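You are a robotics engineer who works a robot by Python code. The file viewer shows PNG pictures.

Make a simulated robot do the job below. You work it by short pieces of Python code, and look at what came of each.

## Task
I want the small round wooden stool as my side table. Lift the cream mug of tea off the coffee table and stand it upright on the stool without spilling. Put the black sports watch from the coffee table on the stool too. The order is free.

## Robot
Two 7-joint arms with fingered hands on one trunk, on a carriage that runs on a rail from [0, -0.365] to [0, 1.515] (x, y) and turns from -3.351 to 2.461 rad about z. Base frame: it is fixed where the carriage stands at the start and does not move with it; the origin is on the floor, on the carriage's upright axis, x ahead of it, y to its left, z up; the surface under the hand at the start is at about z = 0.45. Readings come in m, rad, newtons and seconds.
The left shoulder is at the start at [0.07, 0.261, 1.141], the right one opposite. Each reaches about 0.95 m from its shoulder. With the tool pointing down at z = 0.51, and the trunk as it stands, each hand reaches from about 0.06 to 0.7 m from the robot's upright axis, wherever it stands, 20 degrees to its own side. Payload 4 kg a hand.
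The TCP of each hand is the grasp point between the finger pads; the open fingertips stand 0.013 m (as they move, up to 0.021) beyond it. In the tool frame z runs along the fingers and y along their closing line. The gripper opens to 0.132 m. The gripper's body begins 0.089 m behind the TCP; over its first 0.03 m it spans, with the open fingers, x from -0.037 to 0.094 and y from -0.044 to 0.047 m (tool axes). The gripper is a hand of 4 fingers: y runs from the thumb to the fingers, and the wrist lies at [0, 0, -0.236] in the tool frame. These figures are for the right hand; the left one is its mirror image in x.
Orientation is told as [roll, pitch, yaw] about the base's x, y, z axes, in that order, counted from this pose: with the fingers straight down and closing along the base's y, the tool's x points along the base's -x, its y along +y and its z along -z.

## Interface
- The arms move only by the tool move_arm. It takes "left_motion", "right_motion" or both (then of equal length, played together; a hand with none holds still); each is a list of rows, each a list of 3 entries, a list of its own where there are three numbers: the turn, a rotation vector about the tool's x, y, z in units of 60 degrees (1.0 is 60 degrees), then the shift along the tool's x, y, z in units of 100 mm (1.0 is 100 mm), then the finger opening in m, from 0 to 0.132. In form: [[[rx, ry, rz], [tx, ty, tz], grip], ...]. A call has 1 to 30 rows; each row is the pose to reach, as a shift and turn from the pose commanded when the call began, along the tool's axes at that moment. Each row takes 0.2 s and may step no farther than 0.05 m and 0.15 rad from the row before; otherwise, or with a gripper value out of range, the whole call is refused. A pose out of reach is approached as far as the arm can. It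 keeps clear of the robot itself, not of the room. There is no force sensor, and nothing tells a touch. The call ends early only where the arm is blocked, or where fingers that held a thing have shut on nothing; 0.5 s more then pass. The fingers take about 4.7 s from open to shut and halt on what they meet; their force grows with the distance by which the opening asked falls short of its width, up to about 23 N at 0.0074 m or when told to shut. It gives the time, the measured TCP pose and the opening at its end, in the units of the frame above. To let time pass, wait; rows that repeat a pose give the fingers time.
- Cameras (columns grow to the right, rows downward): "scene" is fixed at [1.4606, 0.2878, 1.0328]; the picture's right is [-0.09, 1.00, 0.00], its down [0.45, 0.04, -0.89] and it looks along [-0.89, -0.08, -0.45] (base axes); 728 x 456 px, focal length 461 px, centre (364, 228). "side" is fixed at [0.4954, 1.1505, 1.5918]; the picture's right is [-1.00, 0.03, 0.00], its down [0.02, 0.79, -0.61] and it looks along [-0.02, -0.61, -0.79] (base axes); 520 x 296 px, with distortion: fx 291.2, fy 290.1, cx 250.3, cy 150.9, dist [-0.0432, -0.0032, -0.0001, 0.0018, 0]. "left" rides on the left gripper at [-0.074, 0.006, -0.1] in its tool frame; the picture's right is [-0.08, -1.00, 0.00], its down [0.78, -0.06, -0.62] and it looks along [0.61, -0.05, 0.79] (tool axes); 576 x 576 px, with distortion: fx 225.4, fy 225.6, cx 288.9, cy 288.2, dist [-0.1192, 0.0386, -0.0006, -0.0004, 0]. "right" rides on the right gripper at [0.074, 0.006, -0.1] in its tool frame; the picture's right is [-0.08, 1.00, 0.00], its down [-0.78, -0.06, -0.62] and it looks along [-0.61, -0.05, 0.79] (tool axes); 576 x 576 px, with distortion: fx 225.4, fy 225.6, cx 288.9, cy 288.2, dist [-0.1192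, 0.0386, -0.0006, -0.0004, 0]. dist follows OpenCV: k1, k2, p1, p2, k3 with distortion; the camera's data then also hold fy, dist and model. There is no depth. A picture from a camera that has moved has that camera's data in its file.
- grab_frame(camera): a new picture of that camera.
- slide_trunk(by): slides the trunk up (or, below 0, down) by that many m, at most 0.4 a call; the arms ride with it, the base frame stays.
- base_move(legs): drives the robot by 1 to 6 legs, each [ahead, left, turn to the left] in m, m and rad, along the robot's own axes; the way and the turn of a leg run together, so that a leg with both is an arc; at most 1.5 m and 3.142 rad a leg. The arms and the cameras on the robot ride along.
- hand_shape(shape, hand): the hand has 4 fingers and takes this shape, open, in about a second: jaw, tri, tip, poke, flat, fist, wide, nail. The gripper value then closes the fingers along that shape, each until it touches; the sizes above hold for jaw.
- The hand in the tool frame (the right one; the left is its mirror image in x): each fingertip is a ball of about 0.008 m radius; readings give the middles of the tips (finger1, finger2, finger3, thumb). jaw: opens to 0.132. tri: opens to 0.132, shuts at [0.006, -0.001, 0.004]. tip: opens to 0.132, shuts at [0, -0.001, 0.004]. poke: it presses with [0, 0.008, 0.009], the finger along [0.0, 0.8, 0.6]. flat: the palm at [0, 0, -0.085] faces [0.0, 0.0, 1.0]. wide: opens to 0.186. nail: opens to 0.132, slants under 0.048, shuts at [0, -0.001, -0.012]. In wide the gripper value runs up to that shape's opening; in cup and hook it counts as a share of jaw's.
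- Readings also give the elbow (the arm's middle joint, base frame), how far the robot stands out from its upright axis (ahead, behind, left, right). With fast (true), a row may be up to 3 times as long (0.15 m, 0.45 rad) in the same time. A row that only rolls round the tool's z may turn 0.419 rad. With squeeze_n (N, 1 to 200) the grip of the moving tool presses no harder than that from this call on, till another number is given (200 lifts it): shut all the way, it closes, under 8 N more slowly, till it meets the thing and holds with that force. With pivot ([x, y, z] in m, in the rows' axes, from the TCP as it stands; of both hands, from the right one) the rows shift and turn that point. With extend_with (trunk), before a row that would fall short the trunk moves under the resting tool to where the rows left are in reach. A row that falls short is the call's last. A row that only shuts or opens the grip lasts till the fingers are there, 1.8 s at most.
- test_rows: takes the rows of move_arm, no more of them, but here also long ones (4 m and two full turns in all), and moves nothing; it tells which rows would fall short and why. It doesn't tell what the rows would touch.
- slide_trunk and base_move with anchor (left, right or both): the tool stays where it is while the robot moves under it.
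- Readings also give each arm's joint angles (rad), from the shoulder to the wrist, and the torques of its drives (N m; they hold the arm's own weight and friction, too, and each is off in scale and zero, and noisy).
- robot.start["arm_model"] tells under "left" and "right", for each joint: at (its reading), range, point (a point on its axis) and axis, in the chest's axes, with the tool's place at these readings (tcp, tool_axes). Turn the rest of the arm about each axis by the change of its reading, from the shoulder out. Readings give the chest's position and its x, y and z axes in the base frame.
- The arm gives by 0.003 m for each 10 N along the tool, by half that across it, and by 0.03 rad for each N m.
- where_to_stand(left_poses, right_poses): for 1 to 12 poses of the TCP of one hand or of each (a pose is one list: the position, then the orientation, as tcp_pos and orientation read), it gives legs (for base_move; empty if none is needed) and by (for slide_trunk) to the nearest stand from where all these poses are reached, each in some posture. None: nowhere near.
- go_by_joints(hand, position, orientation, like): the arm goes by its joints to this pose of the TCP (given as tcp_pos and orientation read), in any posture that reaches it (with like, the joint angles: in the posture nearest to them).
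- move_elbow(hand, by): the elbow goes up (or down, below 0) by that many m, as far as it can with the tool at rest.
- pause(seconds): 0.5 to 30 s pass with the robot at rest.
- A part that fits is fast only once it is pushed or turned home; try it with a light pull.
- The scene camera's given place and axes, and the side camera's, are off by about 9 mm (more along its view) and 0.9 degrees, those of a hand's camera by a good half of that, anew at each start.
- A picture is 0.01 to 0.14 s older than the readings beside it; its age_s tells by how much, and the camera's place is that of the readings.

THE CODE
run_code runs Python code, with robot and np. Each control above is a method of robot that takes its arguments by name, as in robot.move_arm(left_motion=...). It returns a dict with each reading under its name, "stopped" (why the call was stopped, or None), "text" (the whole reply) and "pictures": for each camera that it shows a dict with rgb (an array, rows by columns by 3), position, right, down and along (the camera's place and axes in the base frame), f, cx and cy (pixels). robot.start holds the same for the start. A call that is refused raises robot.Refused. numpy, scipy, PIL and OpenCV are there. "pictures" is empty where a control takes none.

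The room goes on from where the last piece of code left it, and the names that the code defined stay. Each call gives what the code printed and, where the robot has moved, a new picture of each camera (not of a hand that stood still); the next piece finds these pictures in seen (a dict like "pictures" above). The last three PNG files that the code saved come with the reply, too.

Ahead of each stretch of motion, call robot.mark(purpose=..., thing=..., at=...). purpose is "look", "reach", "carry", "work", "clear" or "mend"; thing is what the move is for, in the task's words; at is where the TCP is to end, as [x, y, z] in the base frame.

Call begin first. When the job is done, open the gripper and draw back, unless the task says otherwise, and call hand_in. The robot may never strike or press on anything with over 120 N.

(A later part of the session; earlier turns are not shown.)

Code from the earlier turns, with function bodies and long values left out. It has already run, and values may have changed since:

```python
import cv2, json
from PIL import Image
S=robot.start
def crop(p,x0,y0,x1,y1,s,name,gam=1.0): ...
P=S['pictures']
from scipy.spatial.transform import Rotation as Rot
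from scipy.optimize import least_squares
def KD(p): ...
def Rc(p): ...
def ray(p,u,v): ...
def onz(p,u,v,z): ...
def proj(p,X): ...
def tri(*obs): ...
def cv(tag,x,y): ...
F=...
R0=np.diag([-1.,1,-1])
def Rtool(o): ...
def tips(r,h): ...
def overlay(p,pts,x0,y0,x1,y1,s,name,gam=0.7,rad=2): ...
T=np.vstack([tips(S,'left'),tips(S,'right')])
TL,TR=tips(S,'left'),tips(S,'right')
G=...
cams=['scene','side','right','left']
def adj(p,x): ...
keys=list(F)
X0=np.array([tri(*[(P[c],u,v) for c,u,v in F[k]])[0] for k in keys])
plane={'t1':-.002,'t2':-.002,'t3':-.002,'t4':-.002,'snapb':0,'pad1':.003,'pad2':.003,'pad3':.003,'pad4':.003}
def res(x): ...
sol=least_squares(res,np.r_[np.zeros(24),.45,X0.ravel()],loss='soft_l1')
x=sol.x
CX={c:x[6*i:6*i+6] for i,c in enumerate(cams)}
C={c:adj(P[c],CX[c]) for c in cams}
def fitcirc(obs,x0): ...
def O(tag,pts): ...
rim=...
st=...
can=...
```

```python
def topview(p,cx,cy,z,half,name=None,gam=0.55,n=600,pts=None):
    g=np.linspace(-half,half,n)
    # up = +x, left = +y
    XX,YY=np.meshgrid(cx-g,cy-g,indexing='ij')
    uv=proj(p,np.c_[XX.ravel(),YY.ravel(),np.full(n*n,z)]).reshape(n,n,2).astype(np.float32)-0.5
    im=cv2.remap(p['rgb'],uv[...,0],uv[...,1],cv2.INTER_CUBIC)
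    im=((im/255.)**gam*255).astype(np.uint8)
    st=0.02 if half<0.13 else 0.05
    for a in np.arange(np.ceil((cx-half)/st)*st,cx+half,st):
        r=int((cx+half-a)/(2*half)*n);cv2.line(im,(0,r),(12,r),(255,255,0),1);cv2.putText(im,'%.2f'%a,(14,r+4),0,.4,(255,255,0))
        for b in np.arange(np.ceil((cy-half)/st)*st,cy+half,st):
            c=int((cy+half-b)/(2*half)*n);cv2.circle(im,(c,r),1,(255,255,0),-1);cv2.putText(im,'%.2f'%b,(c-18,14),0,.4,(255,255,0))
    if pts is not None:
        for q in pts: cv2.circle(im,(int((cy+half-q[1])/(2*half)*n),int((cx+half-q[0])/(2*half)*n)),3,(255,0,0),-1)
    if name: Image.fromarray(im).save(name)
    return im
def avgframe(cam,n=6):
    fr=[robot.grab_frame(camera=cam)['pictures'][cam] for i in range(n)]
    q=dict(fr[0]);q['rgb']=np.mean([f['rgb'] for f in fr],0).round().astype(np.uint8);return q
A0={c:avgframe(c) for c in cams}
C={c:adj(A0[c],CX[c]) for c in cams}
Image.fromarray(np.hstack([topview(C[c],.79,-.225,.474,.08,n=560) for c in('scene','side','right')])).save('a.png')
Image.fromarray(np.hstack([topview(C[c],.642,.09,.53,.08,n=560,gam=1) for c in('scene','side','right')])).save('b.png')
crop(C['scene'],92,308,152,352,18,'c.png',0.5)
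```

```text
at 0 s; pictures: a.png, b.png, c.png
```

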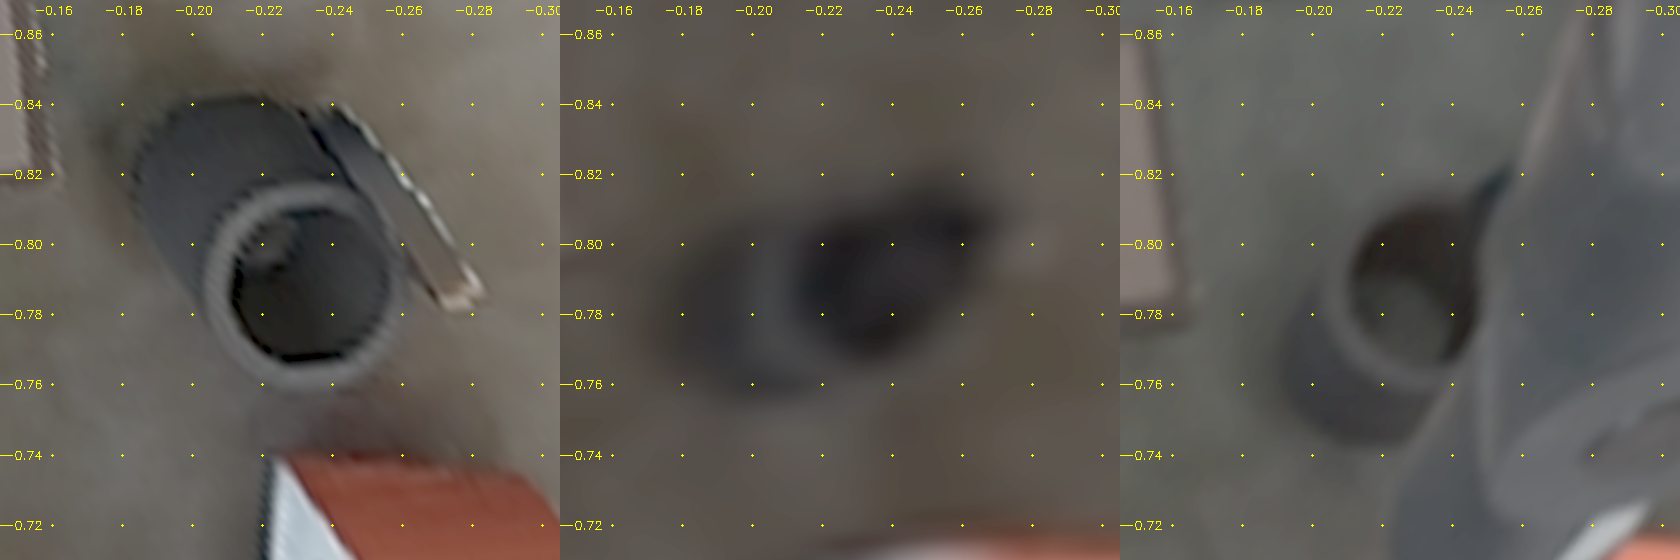

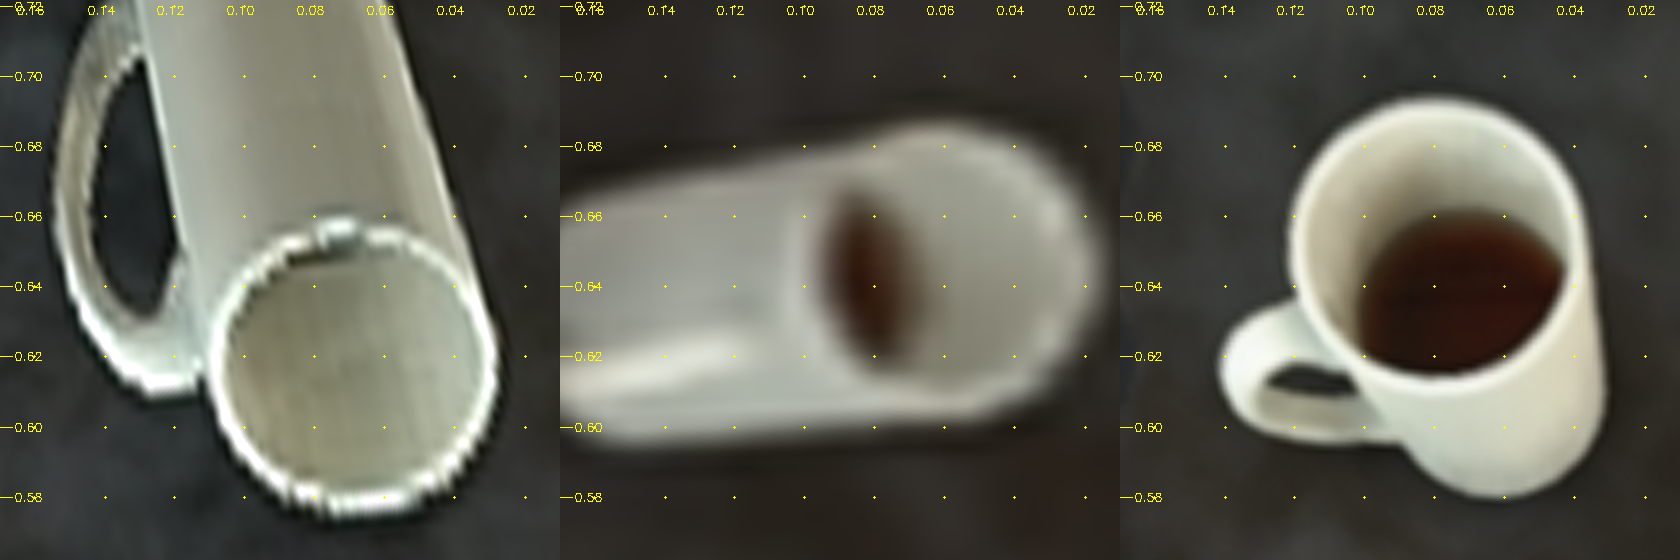

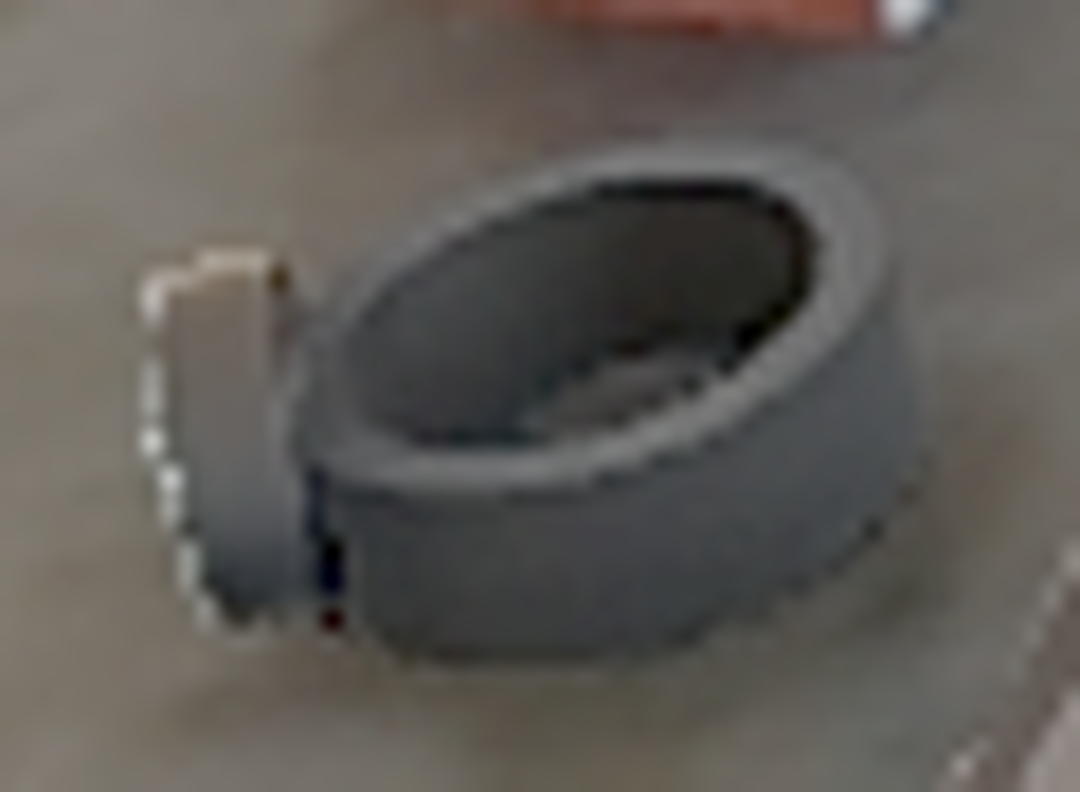

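```python
for poses in ([[.788,-.232,.473,0,0,-.87]],[[.40,.67,.473,0,0,-.87],[.642,.076,.52,0,0,-1.23],[.642,.076,.68,0,0,-1.23],[.52,.66,.68,0,0,-1.23],[.52,.66,.52,0,0,-1.23]],
  [[.788,-.232,.473,0,0,-.87],[.40,.67,.473,0,0,-.87],[.642,.076,.52,0,0,-1.23],[.52,.66,.52,0,0,-1.23]]):
    print(robot.where_to_stand(right_poses=poses)['text'])
print(robot.where_to_stand(right_poses=[[.788,-.232,.473,0,0,-.87]],left_poses=[[.642,.076,.52,0,0,-1.23]])['text'])
# sofa behind, for clearance
print(tri((C['scene'],384,190),(C['side'],388,166)), onz(C['side'],388,166,.4),onz(C['side'],430,75,.6))
# handle
print(tri((C['scene'],250+575/8,230+258/8),(C['side'],200+152/8,40+635/8)), onz(C['right'],288+400/4,60+650/4,.522))
```

```text
legs: [[0.0, 0.0, 1.047]]
by: -0.3
legs: [[0.0001, 0.5248, 0.0], [0.0, 0.0, 0.262]]
by: -0.2
legs: [[0.0, 0.2248, 0.0], [0.0, 0.0, 1.047]]
by: -0.4
legs: [[0.0, 0.0, 0.262]]
by: -0.4
(array([-0.2938,  0.2448,  0.3132]), [0.0356, 0.0356]) [-0.22007096  0.34484548  0.4       ] [-0.53643177 -0.11980339  0.6       ]
(array([0.6207, 0.1265, 0.5353]), [0.0008, 0.0008]) [0.61703227 0.14393819 0.522     ]
at 0 s; pictures: scene, side
```

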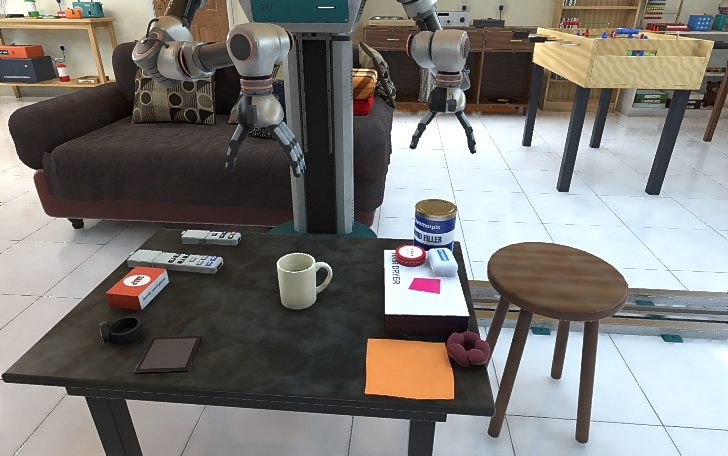

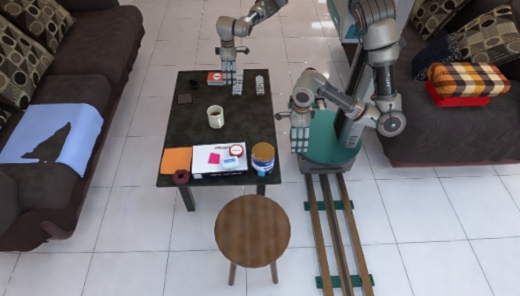

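```python
from scipy.spatial.transform import Slerp
from scipy.interpolate import CubicSpline, PchipInterpolator
last=S
def cur(h='right'): return np.array(last[h+'_tcp_pos']),Rtool(last[h+'_orientation'])
def row(p0,Rr,p,R,g): return [list(Rot.from_matrix(Rr.T@R).as_rotvec()/(np.pi/3)),list(Rr.T@(np.array(p)-p0)*10),float(g)]
def virt(p,yaw,by,th,dz):
    q=Rot.from_euler('z',-th).apply(np.array(p)-[0,by,dz]);return q,Rtool([0,0,yaw-th])
p0,Rr=cur()
for th,dz in[(.26,-.25),(.35,-.2),(.44,-.15),(.44,-.2),(.52,-.15),(.52,-.2),(.6,-.15),(.7,-.15)]:
    q,R=virt([.788,-.232,.47],-.87,0,th,dz)
    d=np.linalg.norm(q+[0,0,.236]-np.array([.07,-.261,1.141]))
    print(th,dz,round(d,3),robot.test_rows(right_motion=[row(p0,Rr,q+[0,0,.1],R,.1),row(p0,Rr,q,R,.1)])['text'])
```

```text
0.26 -0.25 0.679 every row is in reach
right fingertips at the last pose, as now bent (base frame): [[0.757, -0.375, 0.714], [0.767, -0.396, 0.714], [0.777, -0.417, 0.715], [0.632, -0.46, 0.715]]
0.35 -0.2 0.675 every row is in reach
right fingertips at the last pose, as now bent (base frame): [[0.721, -0.442, 0.664], [0.729, -0.464, 0.664], [0.736, -0.485, 0.664], [0.589, -0.515, 0.665]]
0.44 -0.15 0.677 every row is in reach
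right fingertips at the last pose, as now bent (base frame): [[0.678, -0.505, 0.614], [0.684, -0.527, 0.614], [0.69, -0.549, 0.614], [0.54, -0.566, 0.615]]
0.44 -0.2 0.657 every row is in reach
right fingertips at the last pose, as now bent (base frame): [[0.678, -0.505, 0.664], [0.684, -0.527, 0.664], [0.69, -0.549, 0.664], [0.54, -0.566, 0.665]]
0.52 -0.15 0.663 every row is in reach
right fingertips at the last pose, as now bent (base frame): [[0.636, -0.558, 0.614], [0.64, -0.58, 0.614], [0.644, -0.603, 0.614], [0.493, -0.607, 0.615]]
0.52 -0.2 0.643 every row is in reach
right fingertips at the last pose, as now bent (base frame): [[0.635, -0.558, 0.664], [0.64, -0.58, 0.664], [0.644, -0.603, 0.664], [0.493, -0.607, 0.665]]
0.6 -0.15 0.651 every row is in reach
right fingertips at the last pose, as now bent (base frame): [[0.589, -0.607, 0.614], [0.591, -0.63, 0.614], [0.594, -0.653, 0.614], [0.443, -0.645, 0.615]]
0.7 -0.15 0.639 every row is in reach
right fingertips at the last pose, as now bent (base frame): [[0.526, -0.663, 0.614], [0.525, -0.686, 0.614], [0.525, -0.709, 0.614], [0.376, -0.686, 0.615]]
at 0 s; pictures: scene, side
```

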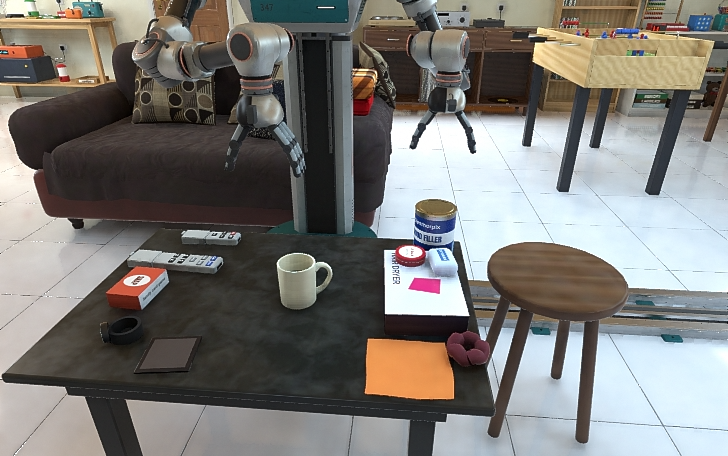

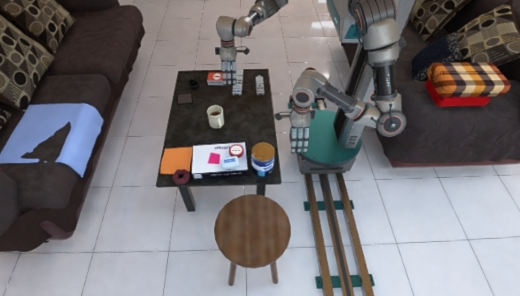

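```python
for by in (.34,.40):
    seq=[([.788,-.232+by,.66],-.87),([.40,.67,.66],-.87),([.40,.67,.473],-.87),([.40,.67,.64],-.87),([.642,.076,.64],-1.21),([.642,.076,.52],-1.21),([.642,.076,.68],-1.21),([.52,.66,.68],-1.21),([.52,.66,.52],-1.21)]
    rows=[row(p0,Rr,*virt(p,y,by,.52,-.15),.1) for p,y in seq]
    print(by,robot.test_rows(right_motion=rows)['text'])
```

```text
0.34 every row is in reach
right fingertips at the last pose, as now bent (base frame): [[0.686, 0.03, 0.664], [0.682, 0.007, 0.664], [0.678, -0.016, 0.664], [0.535, 0.031, 0.665]]
0.4 every row is in reach
right fingertips at the last pose, as now bent (base frame): [[0.656, -0.023, 0.664], [0.652, -0.045, 0.664], [0.649, -0.068, 0.664], [0.505, -0.022, 0.665]]
at 0 s; pictures: scene, side
```

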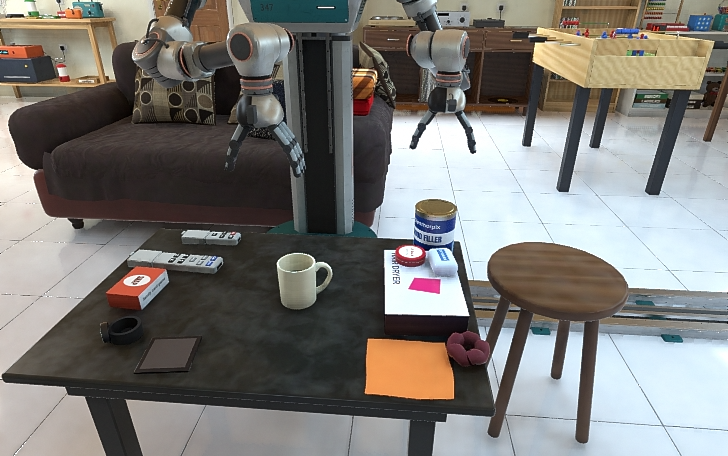

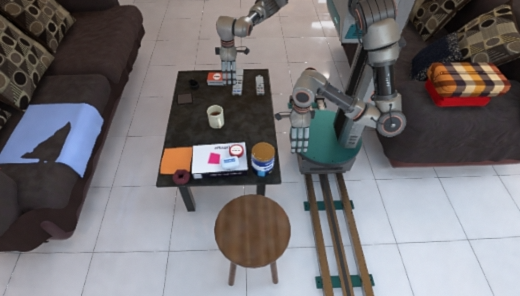

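```python
def show(r):
    print({k:r.get(k) for k in('stopped','t','right_tcp_pos','right_orientation','right_opening','right_fingertips','right_joint angles','right_joint torques','right_elbow','left_tcp_pos','left_elbow','robot x, y, heading','chest position')})
def plan(wps,yaw,g0,g1=None,step=0.045,n=None,rw=(0,1),gw=(0,1),r=0.05,ramp=0.3):
    p0,Rr=cur();pts=[p0]+[np.array(w,float) for w in wps]
    g1=g0 if g1 is None else g1
    poly=[pts[0]]
    for i in range(1,len(pts)-1):
        a,b,c=pts[i-1:i+2];la,lc=np.linalg.norm(a-b),np.linalg.norm(c-b)
        s=b+(a-b)/la*min(r,la*(.8 if i==1 else .5));e=b+(c-b)/lc*min(r,lc*(.8 if i==len(pts)-2 else .5))
        poly+=[(1-t)**2*s+2*t*(1-t)*b+t*t*e for t in np.linspace(0,1,15)]
    poly=np.array(poly+[pts[-1]]);L=np.r_[0,np.cumsum(np.linalg.norm(np.diff(poly,axis=0),axis=1))]
    sl=Slerp([0,1],Rot.from_matrix([Rr,Rtool([0,0,yaw])]))
    tt=np.linspace(0,1,1001);v=np.minimum(1,np.minimum(tt,1-tt)/ramp);v=np.sin(v*np.pi/2);ss=np.cumsum(v);ss/=ss[-1]
    for N in range(n or 2,31):
        f=np.interp(np.arange(N+1)/N,tt,ss)
        Q=np.c_[[np.interp(f*L[-1],L,poly[:,k]) for k in range(3)]].T
        RR=sl(np.clip((f-rw[0])/(rw[1]-rw[0]),0,1))
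        if np.linalg.norm(np.diff(Q,axis=0),axis=1).max()<=step and (RR[:-1].inv()*RR[1:]).magnitude().max()<=.14:break
    else: raise ValueError('too long')
    g=g0+(g1-g0)*np.clip((np.arange(N+1)/N-gw[0])/(gw[1]-gw[0]),0,1)
    return [row(p0,Rr,Q[i],RR[i].as_matrix(),g[i]) for i in range(1,N+1)]
def go(rows,**k):
    global last
    last=robot.move_arm(right_motion=rows,**k);show(last);return last
robot.mark(purpose='reach',thing='black sports watch',at=[.788,-.232,.475])
last=robot.base_move(legs=[[0,0,.52]],anchor='right');show(last)
if not last['stopped']:
    rows=plan([[.788,-.232,.70]],-.87,.132,.09)
    t=robot.test_rows(right_motion=rows)['text'];print(len(rows),t)
    if t.startswith('every'):
        go(rows);H1=robot.grab_frame(camera='right')['pictures']['right']
        if not last['stopped']:
            last=robot.slide_trunk(by=-.15);show(last)
```

```text
{'stopped': None, 't': 4.7, 'right_tcp_pos': [0.5595, 0.0046, 0.725], 'right_orientation': [0.006, 0.001, 0.002], 'right_opening': 0.1318, 'right_fingertips': [[0.0232, 0.0735, 0.0047], [-0.0004, 0.0738, 0.0048], [-0.0228, 0.0742, 0.0053], [-0.0004, -0.0752, 0.0036]], 'right_joint angles': [0.536, 0.771, -0.853, 2.108, 0.923, -1.784, -0.051], 'right_joint torques': [13.7, 7.19, 6.89, 4.87, -0.88, 0.05, 0.06], 'right_elbow': [0.4548, -0.3177, 0.9074], 'left_tcp_pos': [0.0524, 0.4805, 0.7007], 'left_elbow': [-0.2429, 0.3512, 0.8247], 'robot x, y, heading': [-0.0014, 0.0011, 0.526], 'chest position': [0.0006, 0.0008, 1.1414]}
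10 every row is in reach
right fingertips at the last pose, as now bent (base frame): [[0.829, -0.168, 0.696], [0.844, -0.185, 0.696], [0.859, -0.203, 0.696], [0.73, -0.281, 0.697]]
{'stopped': None, 't': 7.2, 'right_tcp_pos': [0.7879, -0.2342, 0.7013], 'right_orientation': [0.0, 0.003, -0.871], 'right_opening': 0.091, 'right_fingertips': [[0.0233, 0.0512, 0.0047], [0.0, 0.0514, 0.0051], [-0.0234, 0.052, 0.0049], [0.0002, -0.0549, 0.004]], 'right_joint angles': [0.599, 0.925, -0.586, 1.325, 1.04, -1.553, -0.045], 'right_joint torques': [15.86, 14.41, 6.9, 3.8, -0.92, 0.06, 0.1], 'right_elbow': [0.4686, -0.3601, 0.9583], 'left_tcp_pos': [0.0526, 0.4805, 0.7007], 'left_elbow': [-0.2429, 0.3512, 0.8247], 'robot x, y, heading': [-0.0014, 0.0011, 0.526], 'chest position': [0.0007, 0.0007, 1.1414]}
{'stopped': None, 't': 9.5, 'right_tcp_pos': [0.7874, -0.2336, 0.5514], 'right_orientation': [0.002, 0.001, -0.871], 'right_opening': 0.0894, 'right_fingertips': [[0.0234, 0.0527, 0.0051], [-0.0003, 0.053, 0.0049], [-0.0219, 0.0528, 0.0048], [-0.0002, -0.0535, 0.0041]], 'right_joint angles': [0.6, 0.929, -0.59, 1.33, 1.044, -1.552, -0.044], 'right_joint torques': [16.35, 13.82, 6.98, 3.35, -0.87, 0.08, 0.02], 'right_elbow': [0.4688, -0.3637, 0.8131], 'left_tcp_pos': [0.0515, 0.4817, 0.5523], 'left_elbow': [-0.2439, 0.352, 0.6736], 'robot x, y, heading': [-0.0014, 0.0011, 0.526], 'chest position': [-0.0, -0.0005, 0.9913]}
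at 10 s; pictures: scene, right, left, side
```

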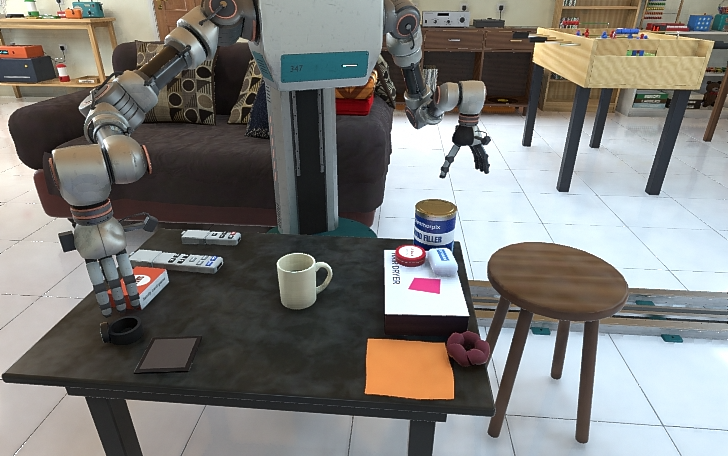

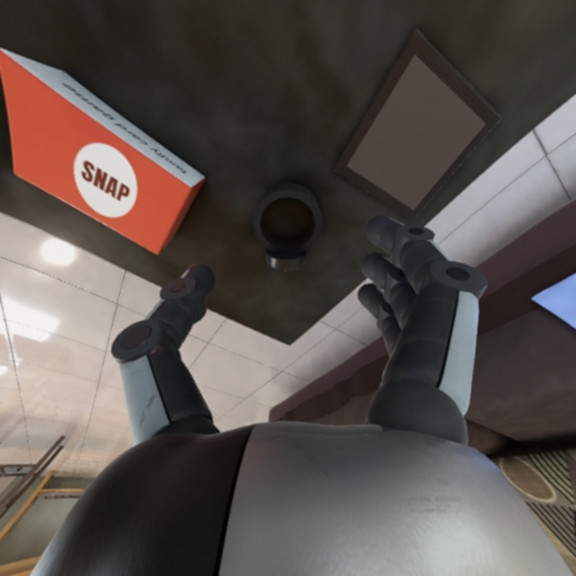

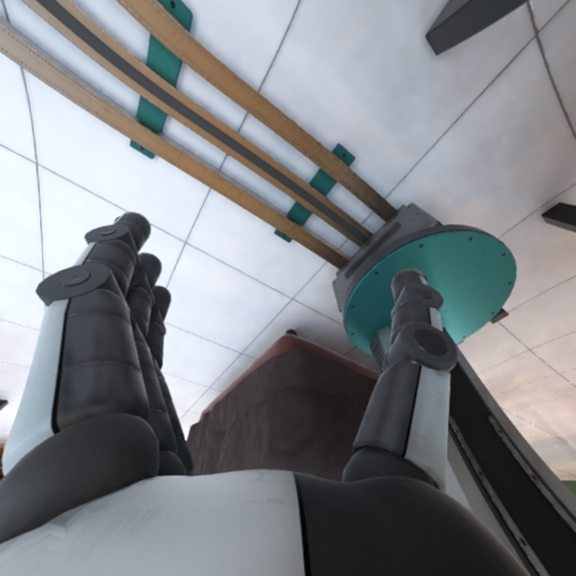

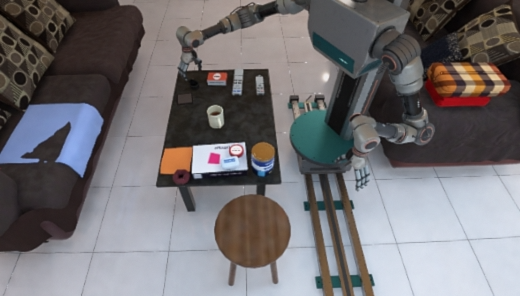

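```python
H2=avgframe('right',4);r2=last
h1,h2=adj(H1,CX['right']),adj(H2,CX['right'])
Image.fromarray(np.hstack([topview(h,.79,-.225,.474,.1,n=700,pts=tips(last,'right'),gam=.5) for h in(h1,h2)])).save('a.png')
crop(H2,220,160,360,300,6,'b.png',0.5)
sc=adj(seen['scene'],CX['scene'])
overlay(sc,tips(last,'right'),70,250,190,360,8,'c.png')
for nm,u,v,z in[('pad1',333,173,.453),('pad2',418,26,.453),('pad3',502,119,.453),('snap3',192,188,.4865),('snap4',159,254,.4865),('t3',290,345,.449)]:print(nm,onz(h2,u,v,z).round(4))
```

```text
pad1 [ 0.797 -0.18   0.453]
pad2 [ 0.7825 -0.0838  0.453 ]
pad3 [ 0.876  -0.0717  0.453 ]
snap3 [ 0.7101 -0.2461  0.4865]
snap4 [ 0.706  -0.3171  0.4865]
t3 [ 0.905  -0.3919  0.449 ]
at 10 s; pictures: a.png, b.png, c.png
```

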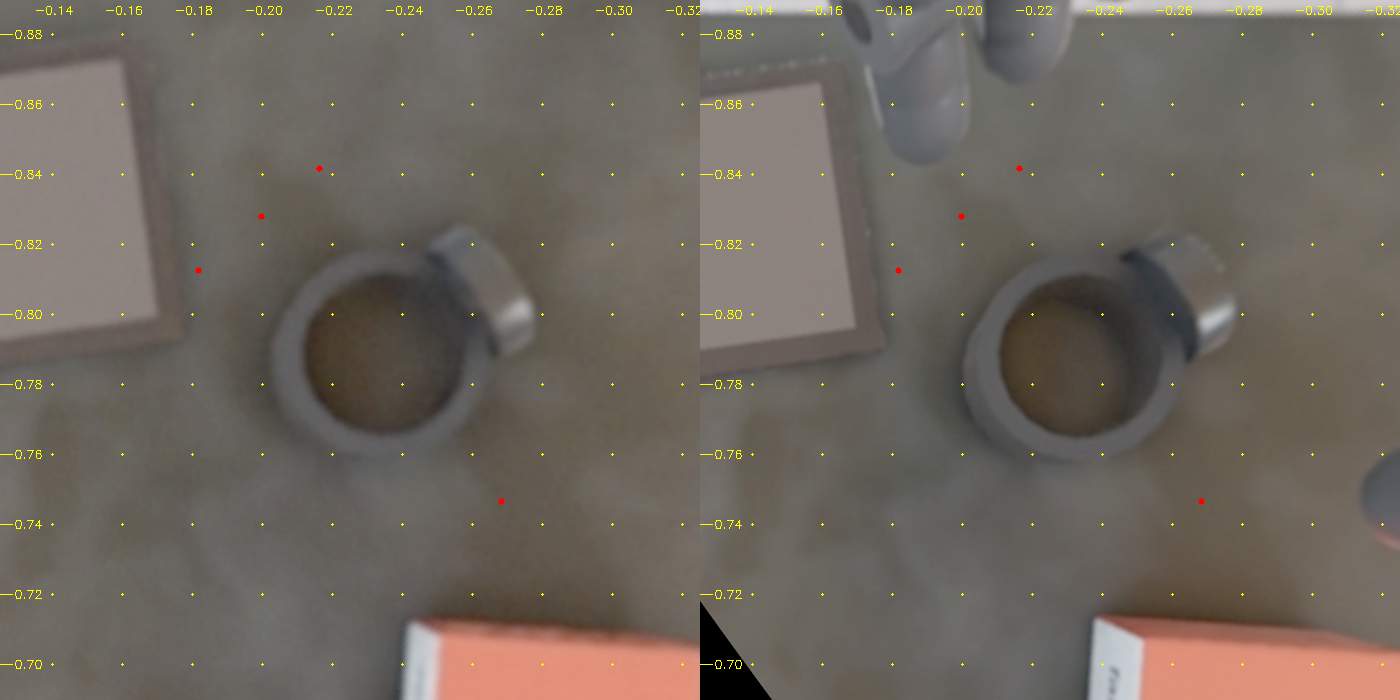

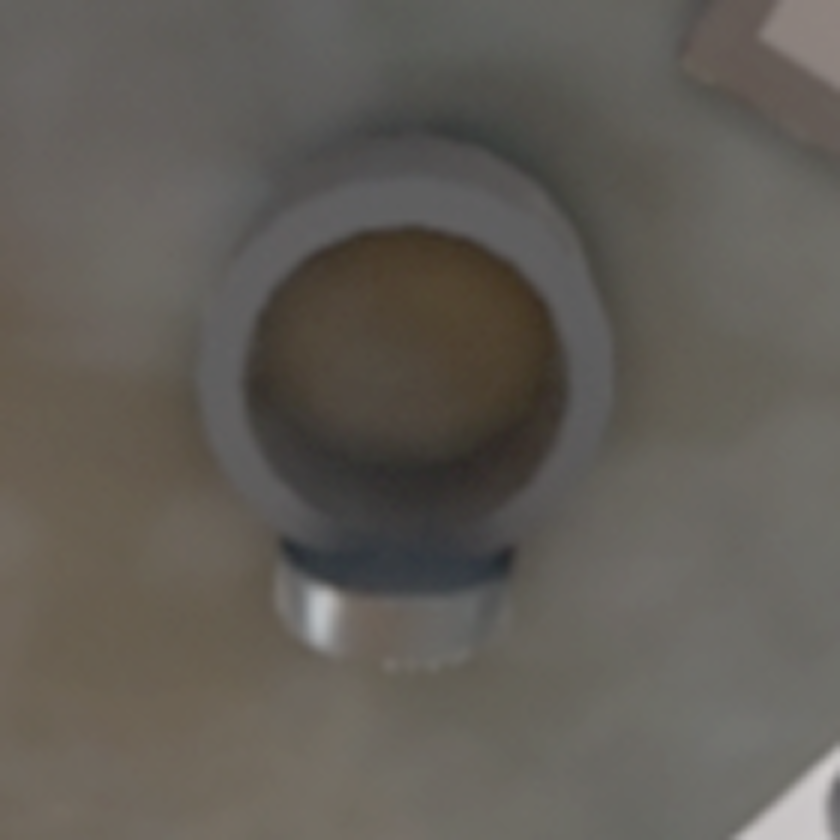

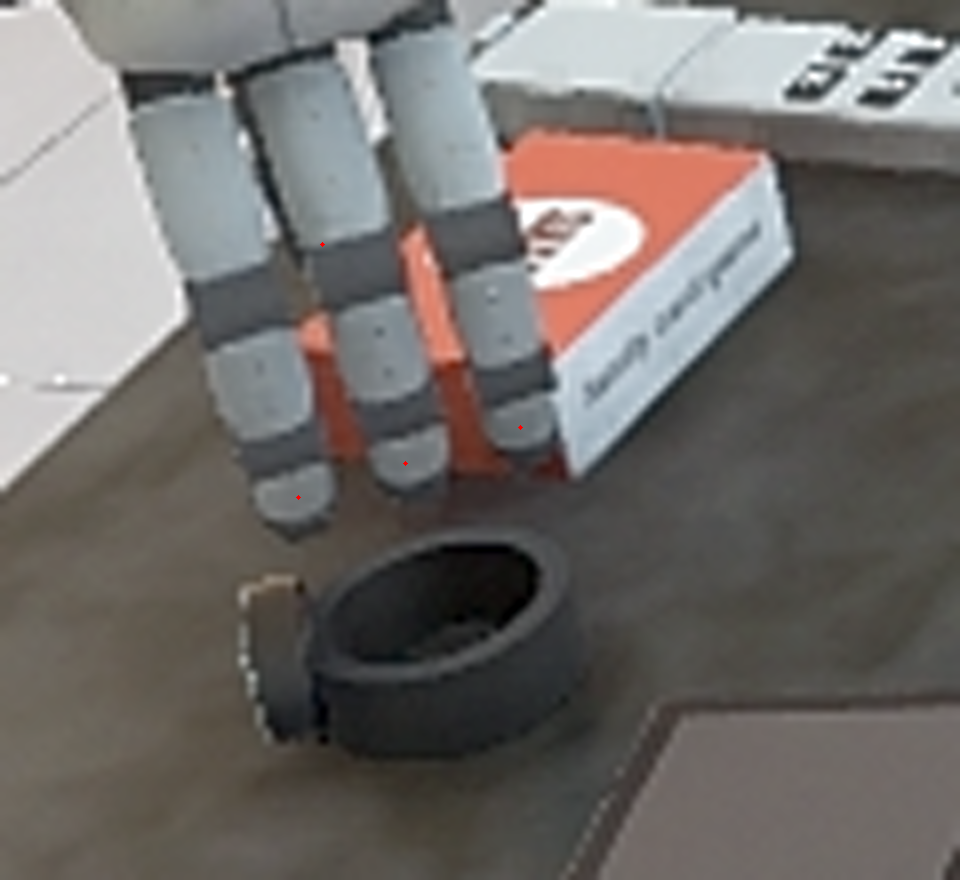

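```python
W=[.7887,-.2340,.4685]
robot.mark(purpose='reach',thing='black sports watch',at=W)
rows=plan([W],-.87,.09,.078,step=.03)
rows.append([rows[-1][0],rows[-1][1],0.0])
go(rows,squeeze_n=10);print(last['text'][:200])
g=robot.grab_frame(camera='scene')['pictures']['scene']
overlay(adj(g,CX['scene']),tips(last,'right'),70,270,190,380,7,'c.png')
```

```text
{'stopped': None, 't': 13.1, 'right_tcp_pos': [0.788, -0.2351, 0.4663], 'right_orientation': [0.0, 0.001, -0.871], 'right_opening': 0.0494, 'right_fingertips': [[0.0229, 0.0261, 0.0041], [0.0002, 0.0339, 0.0051], [-0.0231, 0.0249, 0.0051], [-0.0006, -0.0388, 0.0033]], 'right_joint angles': [0.59, 0.817, -0.642, 1.103, 0.984, -1.386, -0.138], 'right_joint torques': [17.61, 11.99, 5.98, 3.26, -0.88, -0.05, 0.03], 'right_elbow': [0.4671, -0.325, 0.7822], 'left_tcp_pos': [0.0515, 0.4816, 0.5518], 'left_elbow': [-0.2439, 0.352, 0.6736], 'robot x, y, heading': [-0.0014, 0.0011, 0.526], 'chest position': [0.0001, -0.0005, 0.9913]}
t: 13.1
left_tcp_pos: [0.0515, 0.4816, 0.5518]
left_orientation: [0.0, 0.0, 0.526]
left_opening: 0.1321
left_shape: jaw
left_fingertips: [[-0.0227, 0.074, 0.0047], [-0.0004, 0.0741, 0.0053], [0.0236,
at 13 s; pictures: scene, right, side, c.png
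```

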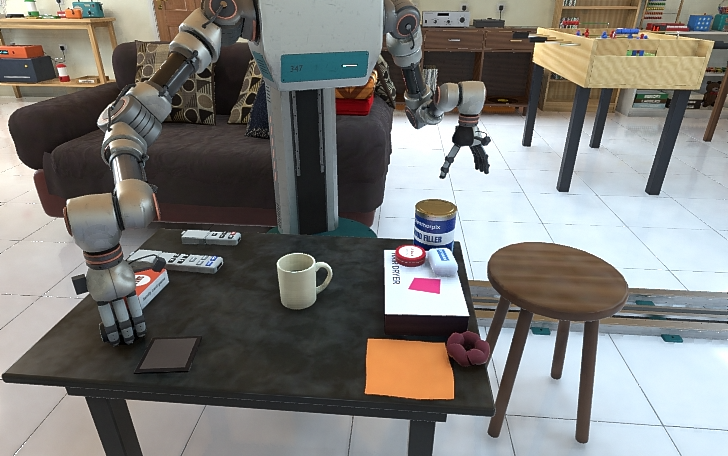

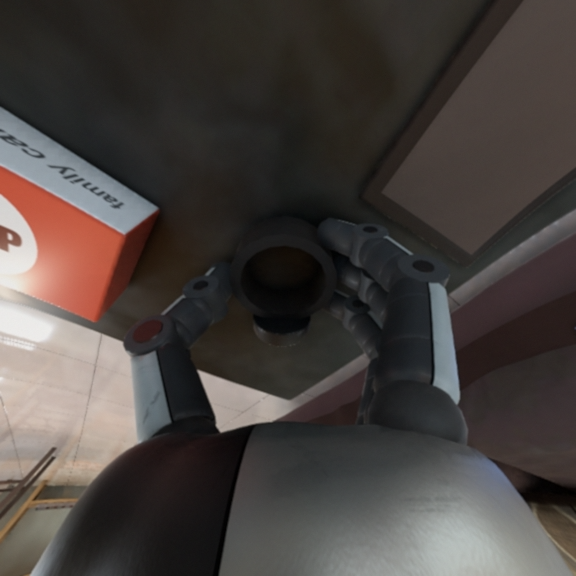

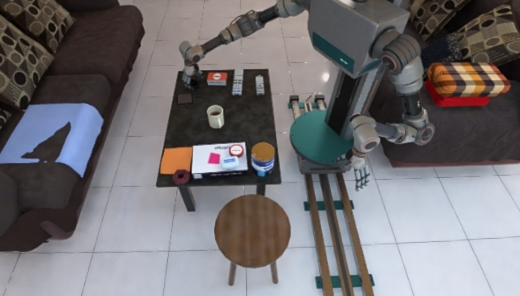

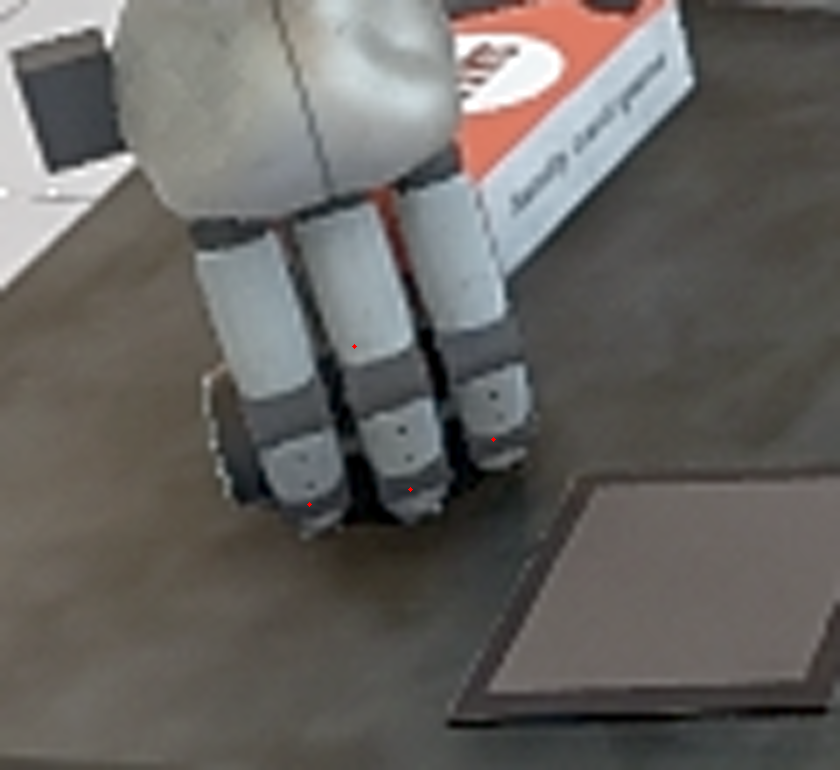

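```python
zW=last['right_tcp_pos'][2];GW=seen['right']
robot.mark(purpose='carry',thing='black sports watch',at=[.40,.67,.467])
go(plan([[.788,-.235,.62],[.74,-.165,.645]],-.87,0.0,r=.07))
```

```text
{'stopped': None, 't': 14.9, 'right_tcp_pos': [0.7374, -0.1626, 0.646], 'right_orientation': [0.001, -0.003, -0.871], 'right_opening': 0.0493, 'right_fingertips': [[0.0229, 0.0261, 0.0041], [0.0002, 0.0339, 0.0051], [-0.0231, 0.0249, 0.0051], [-0.0006, -0.0388, 0.0033]], 'right_joint angles': [0.621, 0.969, -0.538, 1.707, 1.107, -1.791, 0.244], 'right_joint torques': [16.57, 12.1, 7.78, 2.65, -0.78, -0.01, -0.02], 'right_elbow': [0.4709, -0.3717, 0.8229], 'left_tcp_pos': [0.0516, 0.4816, 0.5518], 'left_elbow': [-0.2394, 0.354, 0.6709], 'robot x, y, heading': [-0.0014, 0.0011, 0.526], 'chest position': [0.0002, -0.0005, 0.9908]}
at 15 s; pictures: scene, right, side
```

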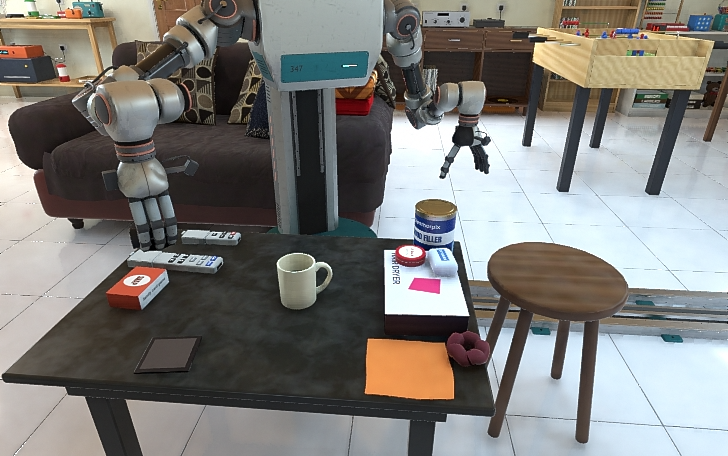

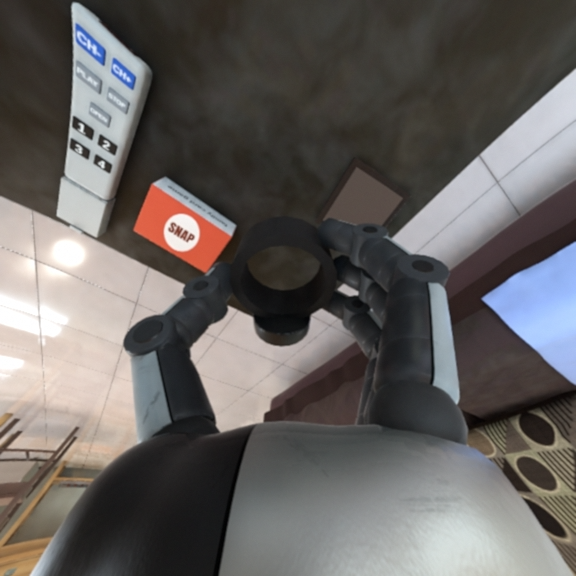

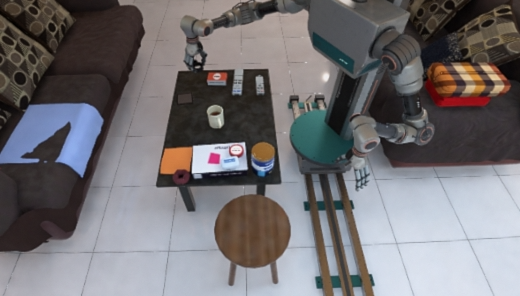

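```python
th=last['robot x, y, heading'][2]
last=robot.base_move(legs=[[.38*np.sin(th),.38*np.cos(th),0]]);show(last)
H3=robot.grab_frame(camera='right')['pictures']['right']
if not last['stopped']:
    rows=plan([[.405,.665,.645],[.405,.668,.53]],-.87,0.0,r=.10)
    t=robot.test_rows(right_motion=rows)['text'];print(len(rows),t)
    if t.startswith('every'): go(rows)
```

```text
{'stopped': None, 't': 17.6, 'right_tcp_pos': [0.7391, 0.2268, 0.6452], 'right_orientation': [-0.007, -0.004, -0.865], 'right_opening': 0.0493, 'right_fingertips': [[0.0229, 0.0261, 0.0041], [0.0002, 0.0339, 0.0051], [-0.0231, 0.0249, 0.0051], [-0.0006, -0.0388, 0.0033]], 'right_joint angles': [0.625, 0.967, -0.541, 1.703, 1.105, -1.794, 0.244], 'right_joint torques': [15.86, 11.89, 7.42, 3.34, -0.98, -0.05, 0.04], 'right_elbow': [0.4743, 0.0175, 0.8241], 'left_tcp_pos': [0.0498, 0.868, 0.5505], 'left_elbow': [-0.2435, 0.7399, 0.6704], 'robot x, y, heading': [0.003, 0.3845, 0.531], 'chest position': [0.0002, 0.3862, 0.9905]}
18 every row is in reach
right fingertips at the last pose, as now bent (base frame): [[0.411, 0.702, 0.526], [0.432, 0.69, 0.526], [0.44, 0.666, 0.526], [0.376, 0.643, 0.527]]
{'stopped': None, 't': 21.7, 'right_tcp_pos': [0.4073, 0.6678, 0.5311], 'right_orientation': [0.0, -0.002, -0.865], 'right_opening': 0.0493, 'right_fingertips': [[0.0229, 0.0261, 0.0041], [0.0002, 0.0339, 0.0051], [-0.0231, 0.0249, 0.0051], [-0.0006, -0.0388, 0.0033]], 'right_joint angles': [0.988, 0.154, -1.536, 1.674, 0.99, -1.574, 1.335], 'right_joint torques': [18.93, -3.06, 7.71, 3.43, -1.01, 0.14, 0.02], 'right_elbow': [0.4746, 0.3331, 0.7882], 'left_tcp_pos': [0.0497, 0.8682, 0.5506], 'left_elbow': [-0.2413, 0.7393, 0.6682], 'robot x, y, heading': [0.003, 0.3849, 0.531], 'chest position': [-0.0007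, 0.3866, 0.9904]}
at 22 s; pictures: scene, right, left, side
```

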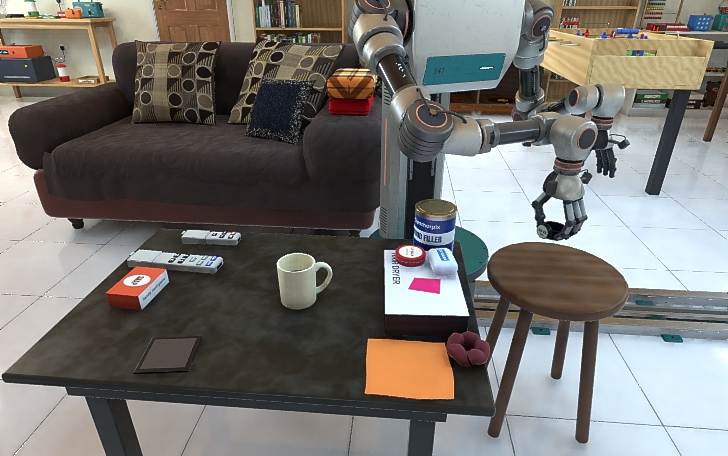

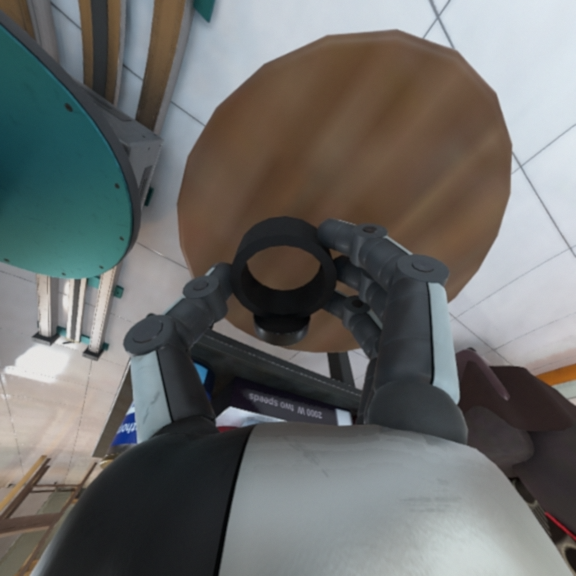

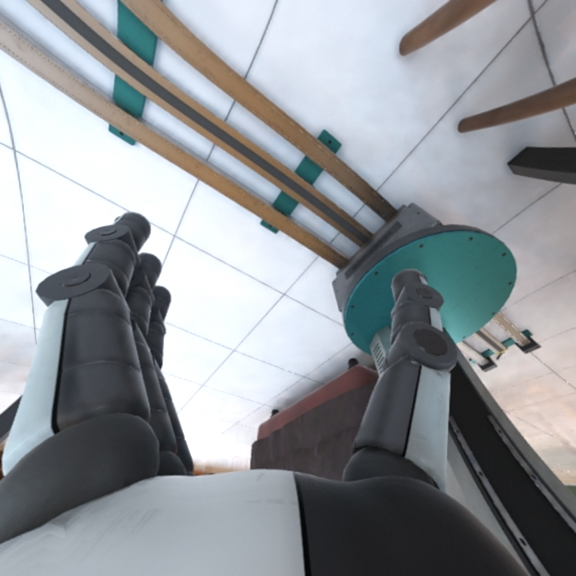

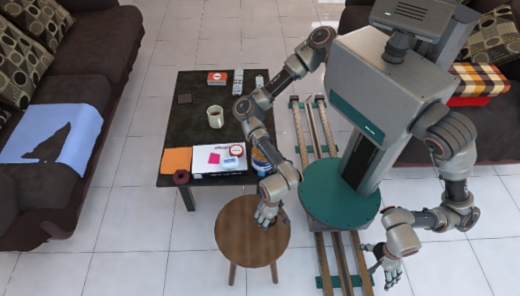

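```python
H4=seen['right'];h4=adj(H4,CX['right'])
e4=[(177,205),(187,162),(219,106),(265,63),(325,36),(395,29),(455,49),(497,94),(512,145),(510,194),(498,238),(478,271),(452,300),(180,240),(193,275),(325,352),(357,348)]
print(fitcirc(st+[(h4,u,v) for u,v in e4],[.47,.667,.45,.156]))
print(fitcirc(st[:12]+[(h4,u,v) for u,v in e4],[.47,.667,.45,.156]))
print(fitcirc(st[12:18]+[(h4,u,v) for u,v in e4],[.47,.667,.45,.156]))
tt=np.linspace(0,2*np.pi,60)
circ=lambda x,y,z,r:np.c_[x+r*np.cos(tt),y+r*np.sin(tt),z+0*tt]
sc=adj(seen['scene'],CX['scene'])
overlay(sc,np.vstack([tips(last,'right'),circ(.4717,.6666,.45,.153)]),480,185,640,330,7,'a.png')
overlay(adj(seen['side'],CX['side']),np.vstack([tips(last,'right'),circ(.4717,.6666,.45,.153)]),200,180,310,280,8,'b.png')
Image.fromarray(H3['rgb']).save('c.png')
```

```text
(array([0.4708, 0.6678, 0.4479, 0.1566]), array([ 0.7,  0.5,  0.2,  1.1,  0.3, -0.4, -0.7, -0.8,  0.3,  0.4,  0.6,
        1.1,  0.1,  0.4, -0.2, -0.3,  0.4,  0.7, -1.7, -2.1, -1.2,  0.3,
       -1.3,  0.1,  1.1,  0.1,  0.1,  1.4,  0.5,  0.2, -0.3, -0.4, -0.6,
       -0.3,  1.6,  0.8,  0.4,  0. , -1.4,  0.2, -0.5]))
(array([0.4708, 0.6675, 0.4478, 0.1569]), array([ 0.4,  0.4,  0.2,  1.1,  0.4, -0.4, -0.7, -0.9,  0.1,  0.2,  0.4,
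        0.9,  0.7, -0.3, -0.3,  1. ,  0.2,  0.1, -0.3, -0.3, -0.5, -0.2,
        1.7,  0.8,  0.3, -0.4, -1.8,  0. , -0.6]))
(array([0.4712, 0.6674, 0.4471, 0.1573]), array([-0.1,  0.3, -0.3, -0.5,  0.3,  0.5,  0.9, -0.2, -0.2,  1.1,  0.2,
       -0. , -0.4, -0.4, -0.6, -0.2,  1.7,  0.9,  0.4, -0.2, -1.6,  0.1,
       -0.5]))
at 22 s; pictures: a.png, b.png, c.png
```

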